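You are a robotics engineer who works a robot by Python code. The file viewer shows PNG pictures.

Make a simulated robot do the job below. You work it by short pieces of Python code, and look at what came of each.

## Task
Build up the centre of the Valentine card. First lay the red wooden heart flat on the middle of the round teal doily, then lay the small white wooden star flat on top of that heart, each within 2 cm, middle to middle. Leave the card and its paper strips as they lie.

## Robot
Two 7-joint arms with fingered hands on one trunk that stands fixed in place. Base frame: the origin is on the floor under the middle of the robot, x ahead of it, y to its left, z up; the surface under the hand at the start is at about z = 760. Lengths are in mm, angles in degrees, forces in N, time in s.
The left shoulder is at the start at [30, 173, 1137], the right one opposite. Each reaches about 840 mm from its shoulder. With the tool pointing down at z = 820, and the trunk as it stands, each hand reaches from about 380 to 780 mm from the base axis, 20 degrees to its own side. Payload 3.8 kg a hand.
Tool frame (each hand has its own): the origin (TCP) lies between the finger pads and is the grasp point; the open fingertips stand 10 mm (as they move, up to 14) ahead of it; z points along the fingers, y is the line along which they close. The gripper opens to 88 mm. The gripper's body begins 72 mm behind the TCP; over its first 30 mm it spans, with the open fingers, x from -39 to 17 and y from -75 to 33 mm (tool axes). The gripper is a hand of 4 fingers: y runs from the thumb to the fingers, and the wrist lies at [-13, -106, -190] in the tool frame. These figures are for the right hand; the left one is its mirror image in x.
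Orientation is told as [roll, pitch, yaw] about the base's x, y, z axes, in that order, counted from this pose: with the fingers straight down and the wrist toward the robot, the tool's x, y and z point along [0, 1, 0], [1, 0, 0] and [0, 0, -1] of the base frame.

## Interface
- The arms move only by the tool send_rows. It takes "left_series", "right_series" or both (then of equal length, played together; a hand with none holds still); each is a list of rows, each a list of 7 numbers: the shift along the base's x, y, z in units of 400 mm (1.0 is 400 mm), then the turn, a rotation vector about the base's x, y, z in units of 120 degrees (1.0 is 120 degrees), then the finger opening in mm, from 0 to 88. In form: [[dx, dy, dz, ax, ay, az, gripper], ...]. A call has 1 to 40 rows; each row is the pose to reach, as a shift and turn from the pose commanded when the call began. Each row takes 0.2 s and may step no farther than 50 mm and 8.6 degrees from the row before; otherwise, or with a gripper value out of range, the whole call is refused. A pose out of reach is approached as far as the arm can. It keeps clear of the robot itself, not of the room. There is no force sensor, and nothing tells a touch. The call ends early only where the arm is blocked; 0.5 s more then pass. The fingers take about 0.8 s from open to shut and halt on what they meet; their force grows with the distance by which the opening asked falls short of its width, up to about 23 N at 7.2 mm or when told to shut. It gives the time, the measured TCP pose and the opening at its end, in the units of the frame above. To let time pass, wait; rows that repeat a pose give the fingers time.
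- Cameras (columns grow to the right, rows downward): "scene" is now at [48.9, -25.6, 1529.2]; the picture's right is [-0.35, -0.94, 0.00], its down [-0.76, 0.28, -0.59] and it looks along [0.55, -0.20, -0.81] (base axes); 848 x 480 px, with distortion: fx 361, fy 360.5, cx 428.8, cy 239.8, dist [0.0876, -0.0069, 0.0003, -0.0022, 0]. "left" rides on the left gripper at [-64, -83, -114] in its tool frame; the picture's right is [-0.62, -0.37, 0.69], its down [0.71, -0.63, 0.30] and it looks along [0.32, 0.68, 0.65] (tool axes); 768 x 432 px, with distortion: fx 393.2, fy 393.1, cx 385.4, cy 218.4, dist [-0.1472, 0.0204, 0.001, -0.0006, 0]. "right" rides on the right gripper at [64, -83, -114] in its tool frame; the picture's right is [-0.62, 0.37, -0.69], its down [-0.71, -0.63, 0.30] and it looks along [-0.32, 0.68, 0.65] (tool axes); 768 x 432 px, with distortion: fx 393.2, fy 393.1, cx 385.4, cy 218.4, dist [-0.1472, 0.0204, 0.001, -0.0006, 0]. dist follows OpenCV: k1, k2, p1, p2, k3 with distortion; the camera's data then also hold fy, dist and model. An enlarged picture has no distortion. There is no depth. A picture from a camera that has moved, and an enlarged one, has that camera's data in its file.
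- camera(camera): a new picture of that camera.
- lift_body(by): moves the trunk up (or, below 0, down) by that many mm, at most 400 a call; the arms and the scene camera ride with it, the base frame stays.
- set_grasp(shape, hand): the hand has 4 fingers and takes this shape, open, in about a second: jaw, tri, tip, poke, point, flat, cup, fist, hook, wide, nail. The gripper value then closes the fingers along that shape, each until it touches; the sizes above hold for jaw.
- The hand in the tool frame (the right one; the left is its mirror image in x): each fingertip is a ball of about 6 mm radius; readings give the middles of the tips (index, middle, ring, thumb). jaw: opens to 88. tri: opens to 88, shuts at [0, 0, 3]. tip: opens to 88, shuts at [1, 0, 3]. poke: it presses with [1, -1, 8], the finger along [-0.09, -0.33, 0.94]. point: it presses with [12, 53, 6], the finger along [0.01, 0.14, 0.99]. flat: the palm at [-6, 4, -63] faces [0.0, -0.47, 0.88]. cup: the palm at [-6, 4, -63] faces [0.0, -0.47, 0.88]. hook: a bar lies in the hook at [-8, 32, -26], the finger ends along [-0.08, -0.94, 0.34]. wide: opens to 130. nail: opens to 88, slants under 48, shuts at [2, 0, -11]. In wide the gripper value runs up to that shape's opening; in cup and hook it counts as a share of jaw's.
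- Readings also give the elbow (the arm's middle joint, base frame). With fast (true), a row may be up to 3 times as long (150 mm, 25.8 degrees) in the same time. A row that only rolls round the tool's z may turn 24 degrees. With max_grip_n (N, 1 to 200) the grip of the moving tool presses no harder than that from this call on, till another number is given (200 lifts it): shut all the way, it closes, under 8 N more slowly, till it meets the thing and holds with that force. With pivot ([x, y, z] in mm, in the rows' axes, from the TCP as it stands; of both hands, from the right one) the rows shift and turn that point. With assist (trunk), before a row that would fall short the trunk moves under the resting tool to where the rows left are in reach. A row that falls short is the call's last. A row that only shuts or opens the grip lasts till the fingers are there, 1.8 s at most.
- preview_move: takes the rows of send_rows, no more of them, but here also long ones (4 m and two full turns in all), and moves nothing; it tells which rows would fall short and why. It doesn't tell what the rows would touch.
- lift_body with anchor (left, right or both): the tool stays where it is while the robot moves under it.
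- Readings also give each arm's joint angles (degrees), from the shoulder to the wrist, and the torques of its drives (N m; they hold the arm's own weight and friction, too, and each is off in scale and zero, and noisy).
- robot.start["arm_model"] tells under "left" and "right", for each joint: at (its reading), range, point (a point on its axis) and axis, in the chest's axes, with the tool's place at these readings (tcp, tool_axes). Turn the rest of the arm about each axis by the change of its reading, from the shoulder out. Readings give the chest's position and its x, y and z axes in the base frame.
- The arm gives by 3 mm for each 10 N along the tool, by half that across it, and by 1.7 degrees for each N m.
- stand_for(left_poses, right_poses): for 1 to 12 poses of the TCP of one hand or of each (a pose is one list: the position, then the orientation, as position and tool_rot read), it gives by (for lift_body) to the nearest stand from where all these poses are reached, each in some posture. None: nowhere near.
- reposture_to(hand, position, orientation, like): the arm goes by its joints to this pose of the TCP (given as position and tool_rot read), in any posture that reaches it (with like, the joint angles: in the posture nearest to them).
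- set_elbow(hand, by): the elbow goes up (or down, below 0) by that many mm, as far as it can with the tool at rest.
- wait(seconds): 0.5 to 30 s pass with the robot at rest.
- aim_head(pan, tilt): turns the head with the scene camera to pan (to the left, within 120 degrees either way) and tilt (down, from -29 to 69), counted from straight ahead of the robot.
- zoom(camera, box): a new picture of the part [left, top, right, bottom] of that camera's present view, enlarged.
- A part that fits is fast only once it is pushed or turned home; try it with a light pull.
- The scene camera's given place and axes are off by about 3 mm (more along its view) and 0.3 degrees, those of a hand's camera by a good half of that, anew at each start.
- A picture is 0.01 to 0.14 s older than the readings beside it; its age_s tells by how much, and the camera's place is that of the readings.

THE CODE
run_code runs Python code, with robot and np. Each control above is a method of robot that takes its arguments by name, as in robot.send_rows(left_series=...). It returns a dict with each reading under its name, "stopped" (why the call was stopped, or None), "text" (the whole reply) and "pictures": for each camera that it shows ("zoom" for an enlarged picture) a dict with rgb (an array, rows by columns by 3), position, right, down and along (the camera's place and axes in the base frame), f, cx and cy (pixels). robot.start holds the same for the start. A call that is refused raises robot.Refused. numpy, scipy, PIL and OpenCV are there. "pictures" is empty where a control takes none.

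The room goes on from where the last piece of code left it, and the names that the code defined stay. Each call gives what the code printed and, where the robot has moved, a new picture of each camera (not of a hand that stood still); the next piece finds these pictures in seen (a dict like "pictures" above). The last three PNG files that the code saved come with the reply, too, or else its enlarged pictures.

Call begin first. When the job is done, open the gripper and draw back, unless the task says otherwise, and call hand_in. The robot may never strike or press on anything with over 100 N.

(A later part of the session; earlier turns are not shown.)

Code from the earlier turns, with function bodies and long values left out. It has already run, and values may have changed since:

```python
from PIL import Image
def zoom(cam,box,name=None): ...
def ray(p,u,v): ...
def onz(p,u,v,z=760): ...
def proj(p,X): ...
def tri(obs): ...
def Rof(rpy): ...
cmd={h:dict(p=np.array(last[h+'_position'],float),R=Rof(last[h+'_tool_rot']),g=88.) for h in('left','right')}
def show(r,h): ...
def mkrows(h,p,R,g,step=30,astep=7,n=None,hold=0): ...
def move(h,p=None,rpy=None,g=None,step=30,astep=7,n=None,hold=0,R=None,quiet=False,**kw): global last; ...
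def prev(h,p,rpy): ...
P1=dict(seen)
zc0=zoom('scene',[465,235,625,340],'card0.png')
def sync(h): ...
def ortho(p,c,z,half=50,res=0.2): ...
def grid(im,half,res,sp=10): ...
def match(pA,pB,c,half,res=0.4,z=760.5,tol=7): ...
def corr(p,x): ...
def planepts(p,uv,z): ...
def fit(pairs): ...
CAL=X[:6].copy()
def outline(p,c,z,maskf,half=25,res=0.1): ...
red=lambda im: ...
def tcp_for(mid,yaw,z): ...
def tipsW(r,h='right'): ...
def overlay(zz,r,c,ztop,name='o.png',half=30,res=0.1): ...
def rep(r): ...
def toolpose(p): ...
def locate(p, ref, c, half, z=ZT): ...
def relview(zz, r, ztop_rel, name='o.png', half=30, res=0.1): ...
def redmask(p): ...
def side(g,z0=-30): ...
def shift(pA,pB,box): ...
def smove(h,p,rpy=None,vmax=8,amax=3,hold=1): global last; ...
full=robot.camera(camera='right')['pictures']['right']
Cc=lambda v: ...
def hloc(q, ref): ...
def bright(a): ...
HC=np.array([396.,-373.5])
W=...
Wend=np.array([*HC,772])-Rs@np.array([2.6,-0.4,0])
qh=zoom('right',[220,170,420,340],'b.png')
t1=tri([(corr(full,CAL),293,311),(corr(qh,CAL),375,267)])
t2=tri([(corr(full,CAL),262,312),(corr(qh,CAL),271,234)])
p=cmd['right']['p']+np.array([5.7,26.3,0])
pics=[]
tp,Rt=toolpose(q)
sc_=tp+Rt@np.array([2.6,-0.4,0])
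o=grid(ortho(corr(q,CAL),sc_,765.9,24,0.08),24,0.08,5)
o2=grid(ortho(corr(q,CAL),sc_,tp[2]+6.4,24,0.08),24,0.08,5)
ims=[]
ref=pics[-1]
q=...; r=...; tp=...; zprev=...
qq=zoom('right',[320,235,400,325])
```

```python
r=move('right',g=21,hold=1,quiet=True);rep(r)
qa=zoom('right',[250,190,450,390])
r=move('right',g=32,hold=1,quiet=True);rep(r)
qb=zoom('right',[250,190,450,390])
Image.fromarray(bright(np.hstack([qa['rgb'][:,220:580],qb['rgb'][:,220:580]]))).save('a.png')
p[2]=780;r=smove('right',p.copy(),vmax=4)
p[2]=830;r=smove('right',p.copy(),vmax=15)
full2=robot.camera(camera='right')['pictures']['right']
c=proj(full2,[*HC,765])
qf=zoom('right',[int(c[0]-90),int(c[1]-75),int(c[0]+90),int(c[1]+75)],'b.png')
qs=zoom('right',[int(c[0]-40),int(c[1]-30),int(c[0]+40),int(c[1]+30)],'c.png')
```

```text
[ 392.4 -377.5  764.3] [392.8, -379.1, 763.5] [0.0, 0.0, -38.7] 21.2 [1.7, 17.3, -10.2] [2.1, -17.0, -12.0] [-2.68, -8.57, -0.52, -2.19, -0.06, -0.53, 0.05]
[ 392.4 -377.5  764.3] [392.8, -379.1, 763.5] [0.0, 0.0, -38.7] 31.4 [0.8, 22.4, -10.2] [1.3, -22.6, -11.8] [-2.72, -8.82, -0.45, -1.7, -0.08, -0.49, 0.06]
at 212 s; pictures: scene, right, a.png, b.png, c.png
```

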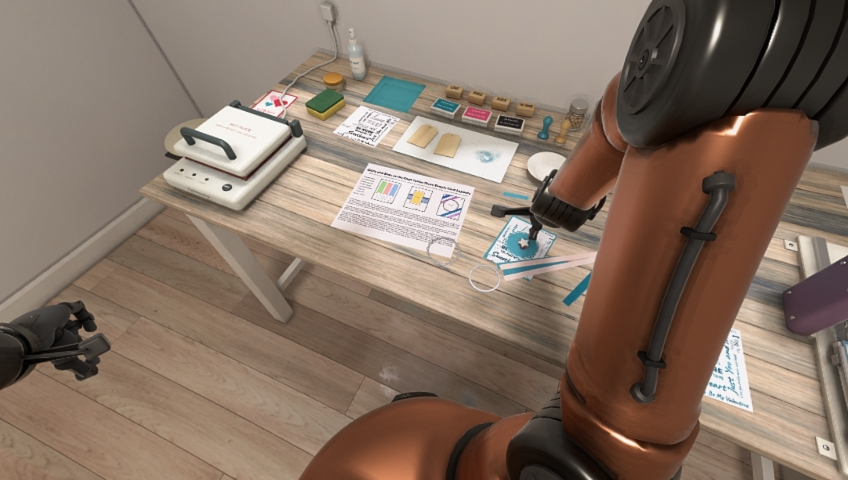

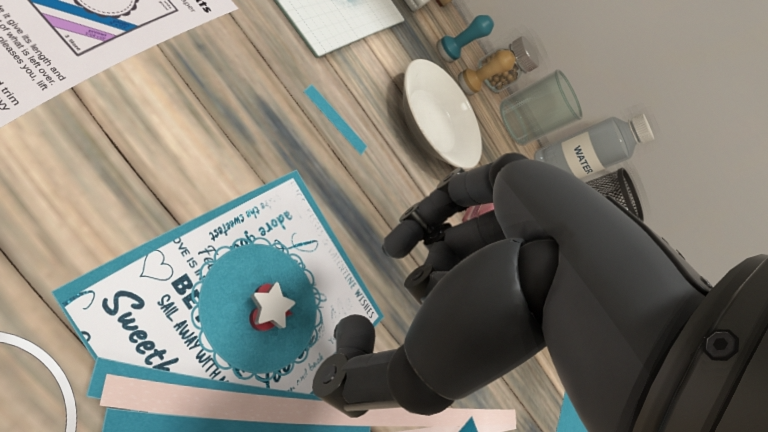

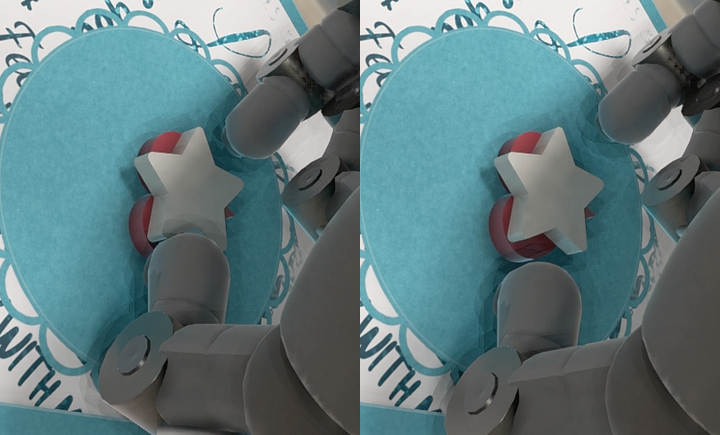

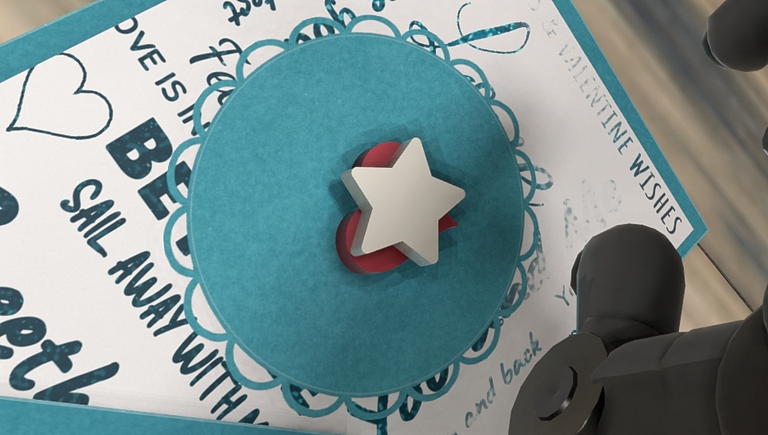

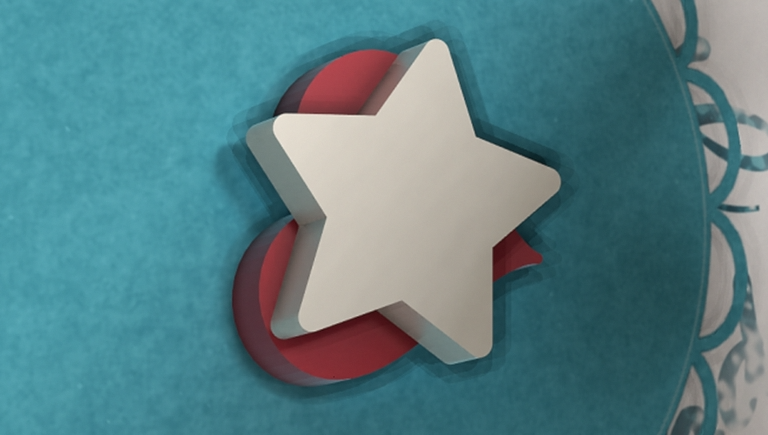

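```python
r=move('right',[395,-400,900],step=20)
r=robot.lift_body(by=130);dz=r['chest position'][2]-1009.0
for h in cmd: cmd[h]['p'][2]+=dz
robot.set_grasp(shape='jaw',hand='right');robot.set_grasp(shape='jaw',hand='left')
cmd['left']['g']=88.
r=move('right',[330,-600,1000],[0,0,-43],g=88,step=25,max_grip_n=200)
r=robot.wait(seconds=2);print(r['right_gripper_width'],r['left_gripper_width'],r['chest position'])
scE=robot.camera(camera='scene')['pictures']['scene']
zc1=zoom('scene',[465,235,625,340])
# measure
def circfit(P):
    A=np.c_[2*P,np.ones(len(P))];s=np.linalg.lstsq(A,(P**2).sum(1),rcond=None)[0];return s[:2],np.sqrt(s[2]+s[0]**2+s[1]**2)
Q=corr(qf,CAL);Qs=corr(qs,CAL)
rim=np.array([onz(Q,*uv,761.9)[:2] for uv in [(365,33),(190,220),(375,394),(524,190),(245,82),(482,80),(245,340),(485,335)]])
print('doily',circfit(rim))
st=np.array([onz(Qs,*uv,769.9)[:2] for uv in [(437,39),(560,182),(488,357),(303,330),(275,116)]]);print('star',st.mean(0),np.linalg.norm(st-st.mean(0),axis=1))
tip=onz(Qs,544,261,765.9)[:2];print('heart middle',tip+12.9*np.array([np.cos(np.radians(78)),np.sin(np.radians(78))]))
Image.fromarray(np.hstack([grid(ortho(v,(370,-430),761,170,0.55),170,0.55,40) for v in (zc0,zc1)])).save('a.png')
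Image.fromarray(np.hstack([ortho(v,(620,-400),760.5,500,1.4) for v in (P1['scene'],scE)])).save('b.png')
ze=zoom('scene',[480,245,550,305],'c.png')
```

```text
t 213.0 right [396.7, -401.7, 898.1] [0.1, 0.0, -38.7] w 31.4 stopped None
t 219.4 right [330.7, -600.4, 998.9] [0.3, 0.0, -42.9] w 87.0 stopped None
87.0 81.8 [1.0, 0.4, 1137.8]
doily (array([ 397.1, -373. ]), np.float64(32.48321720965439))
star [ 395.8 -374.2] [11.9 11.8 12.  11.9 12. ]
heart middle [ 395.  -374.2]
at 223 s; pictures: scene, right, left, a.png, b.png, c.png
```

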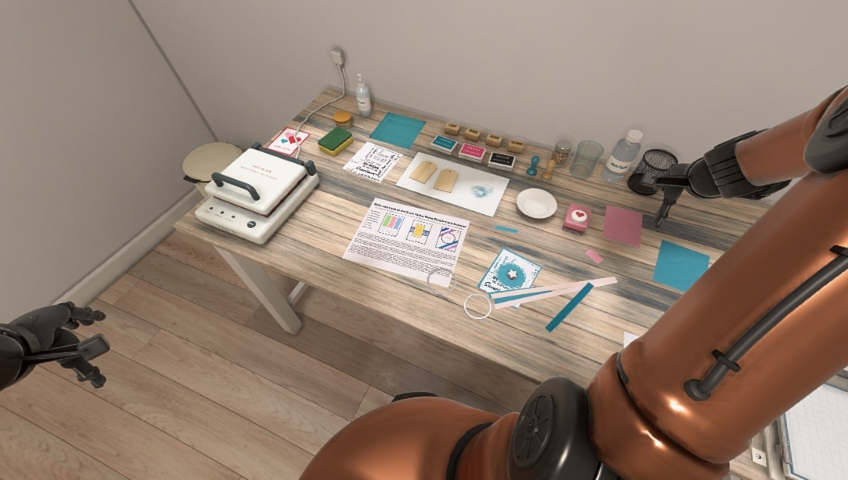

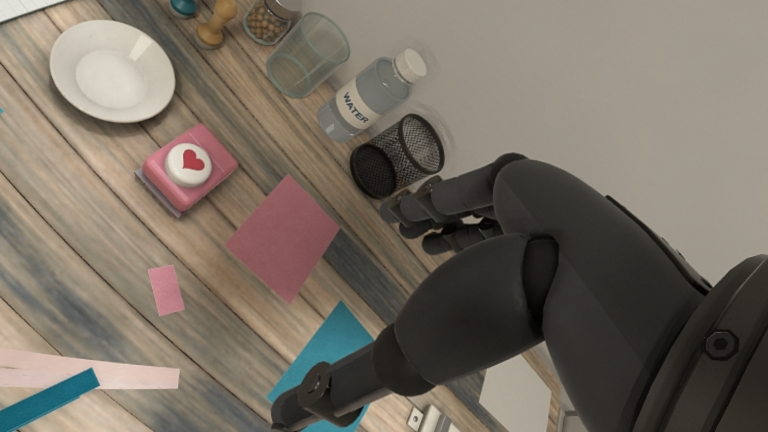

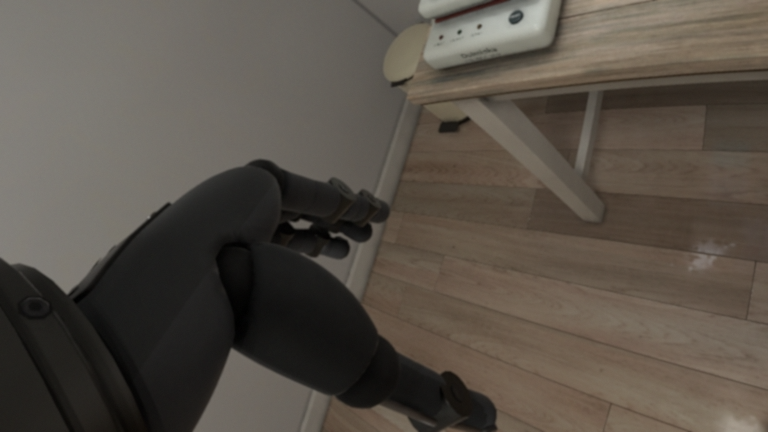

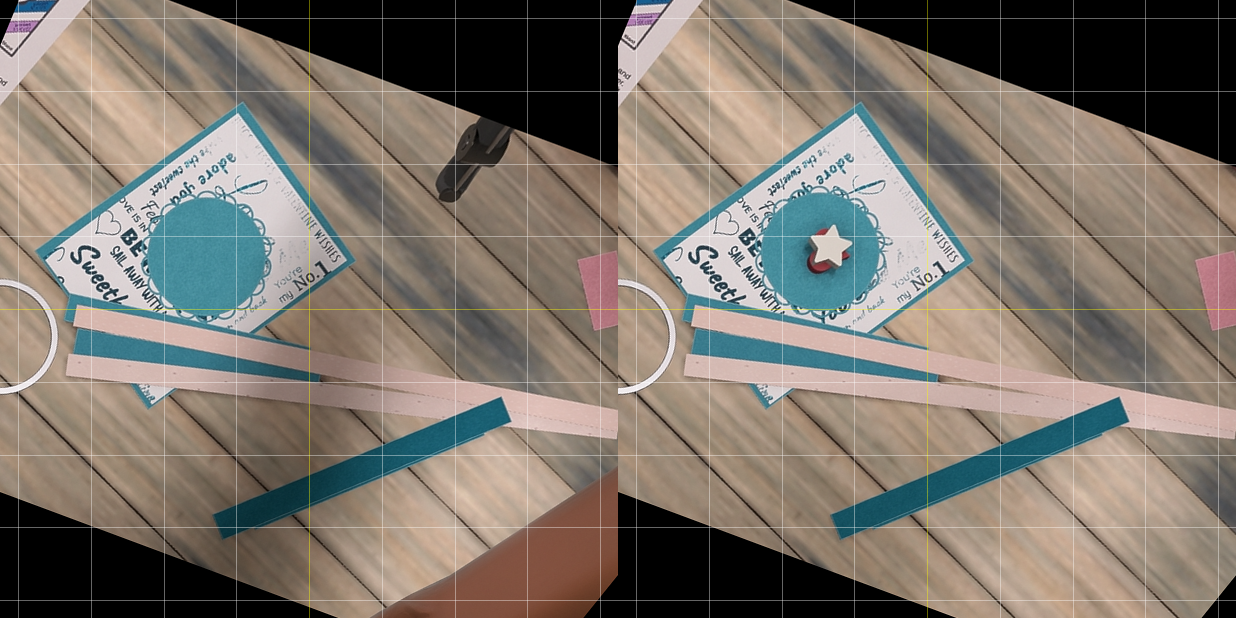

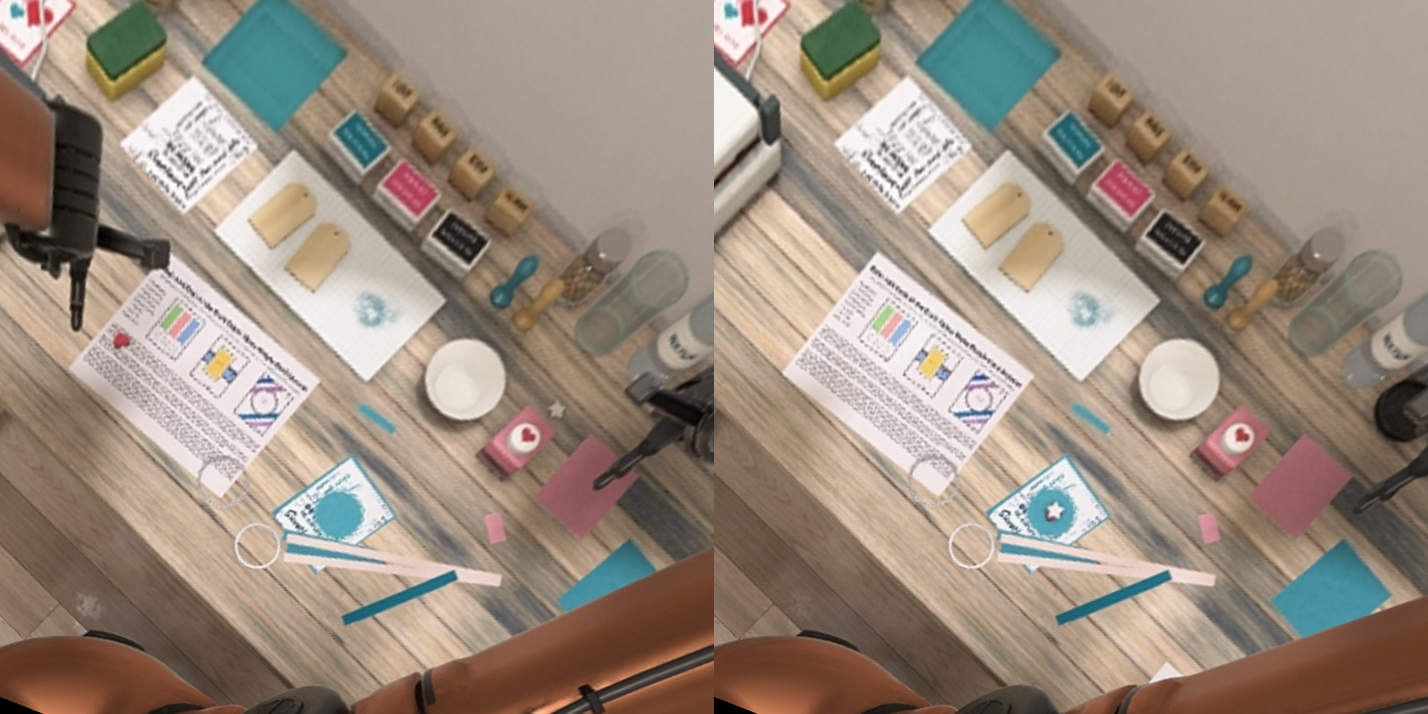

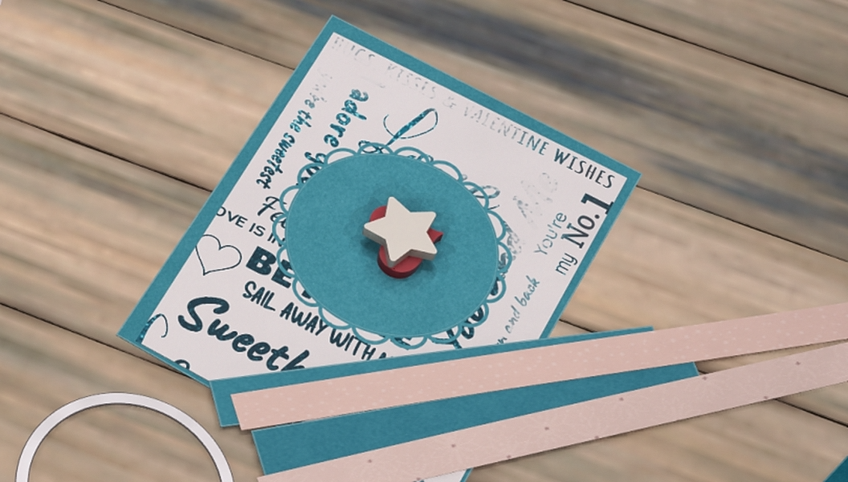

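Request:
hand_in()

```text
Handed in.
```

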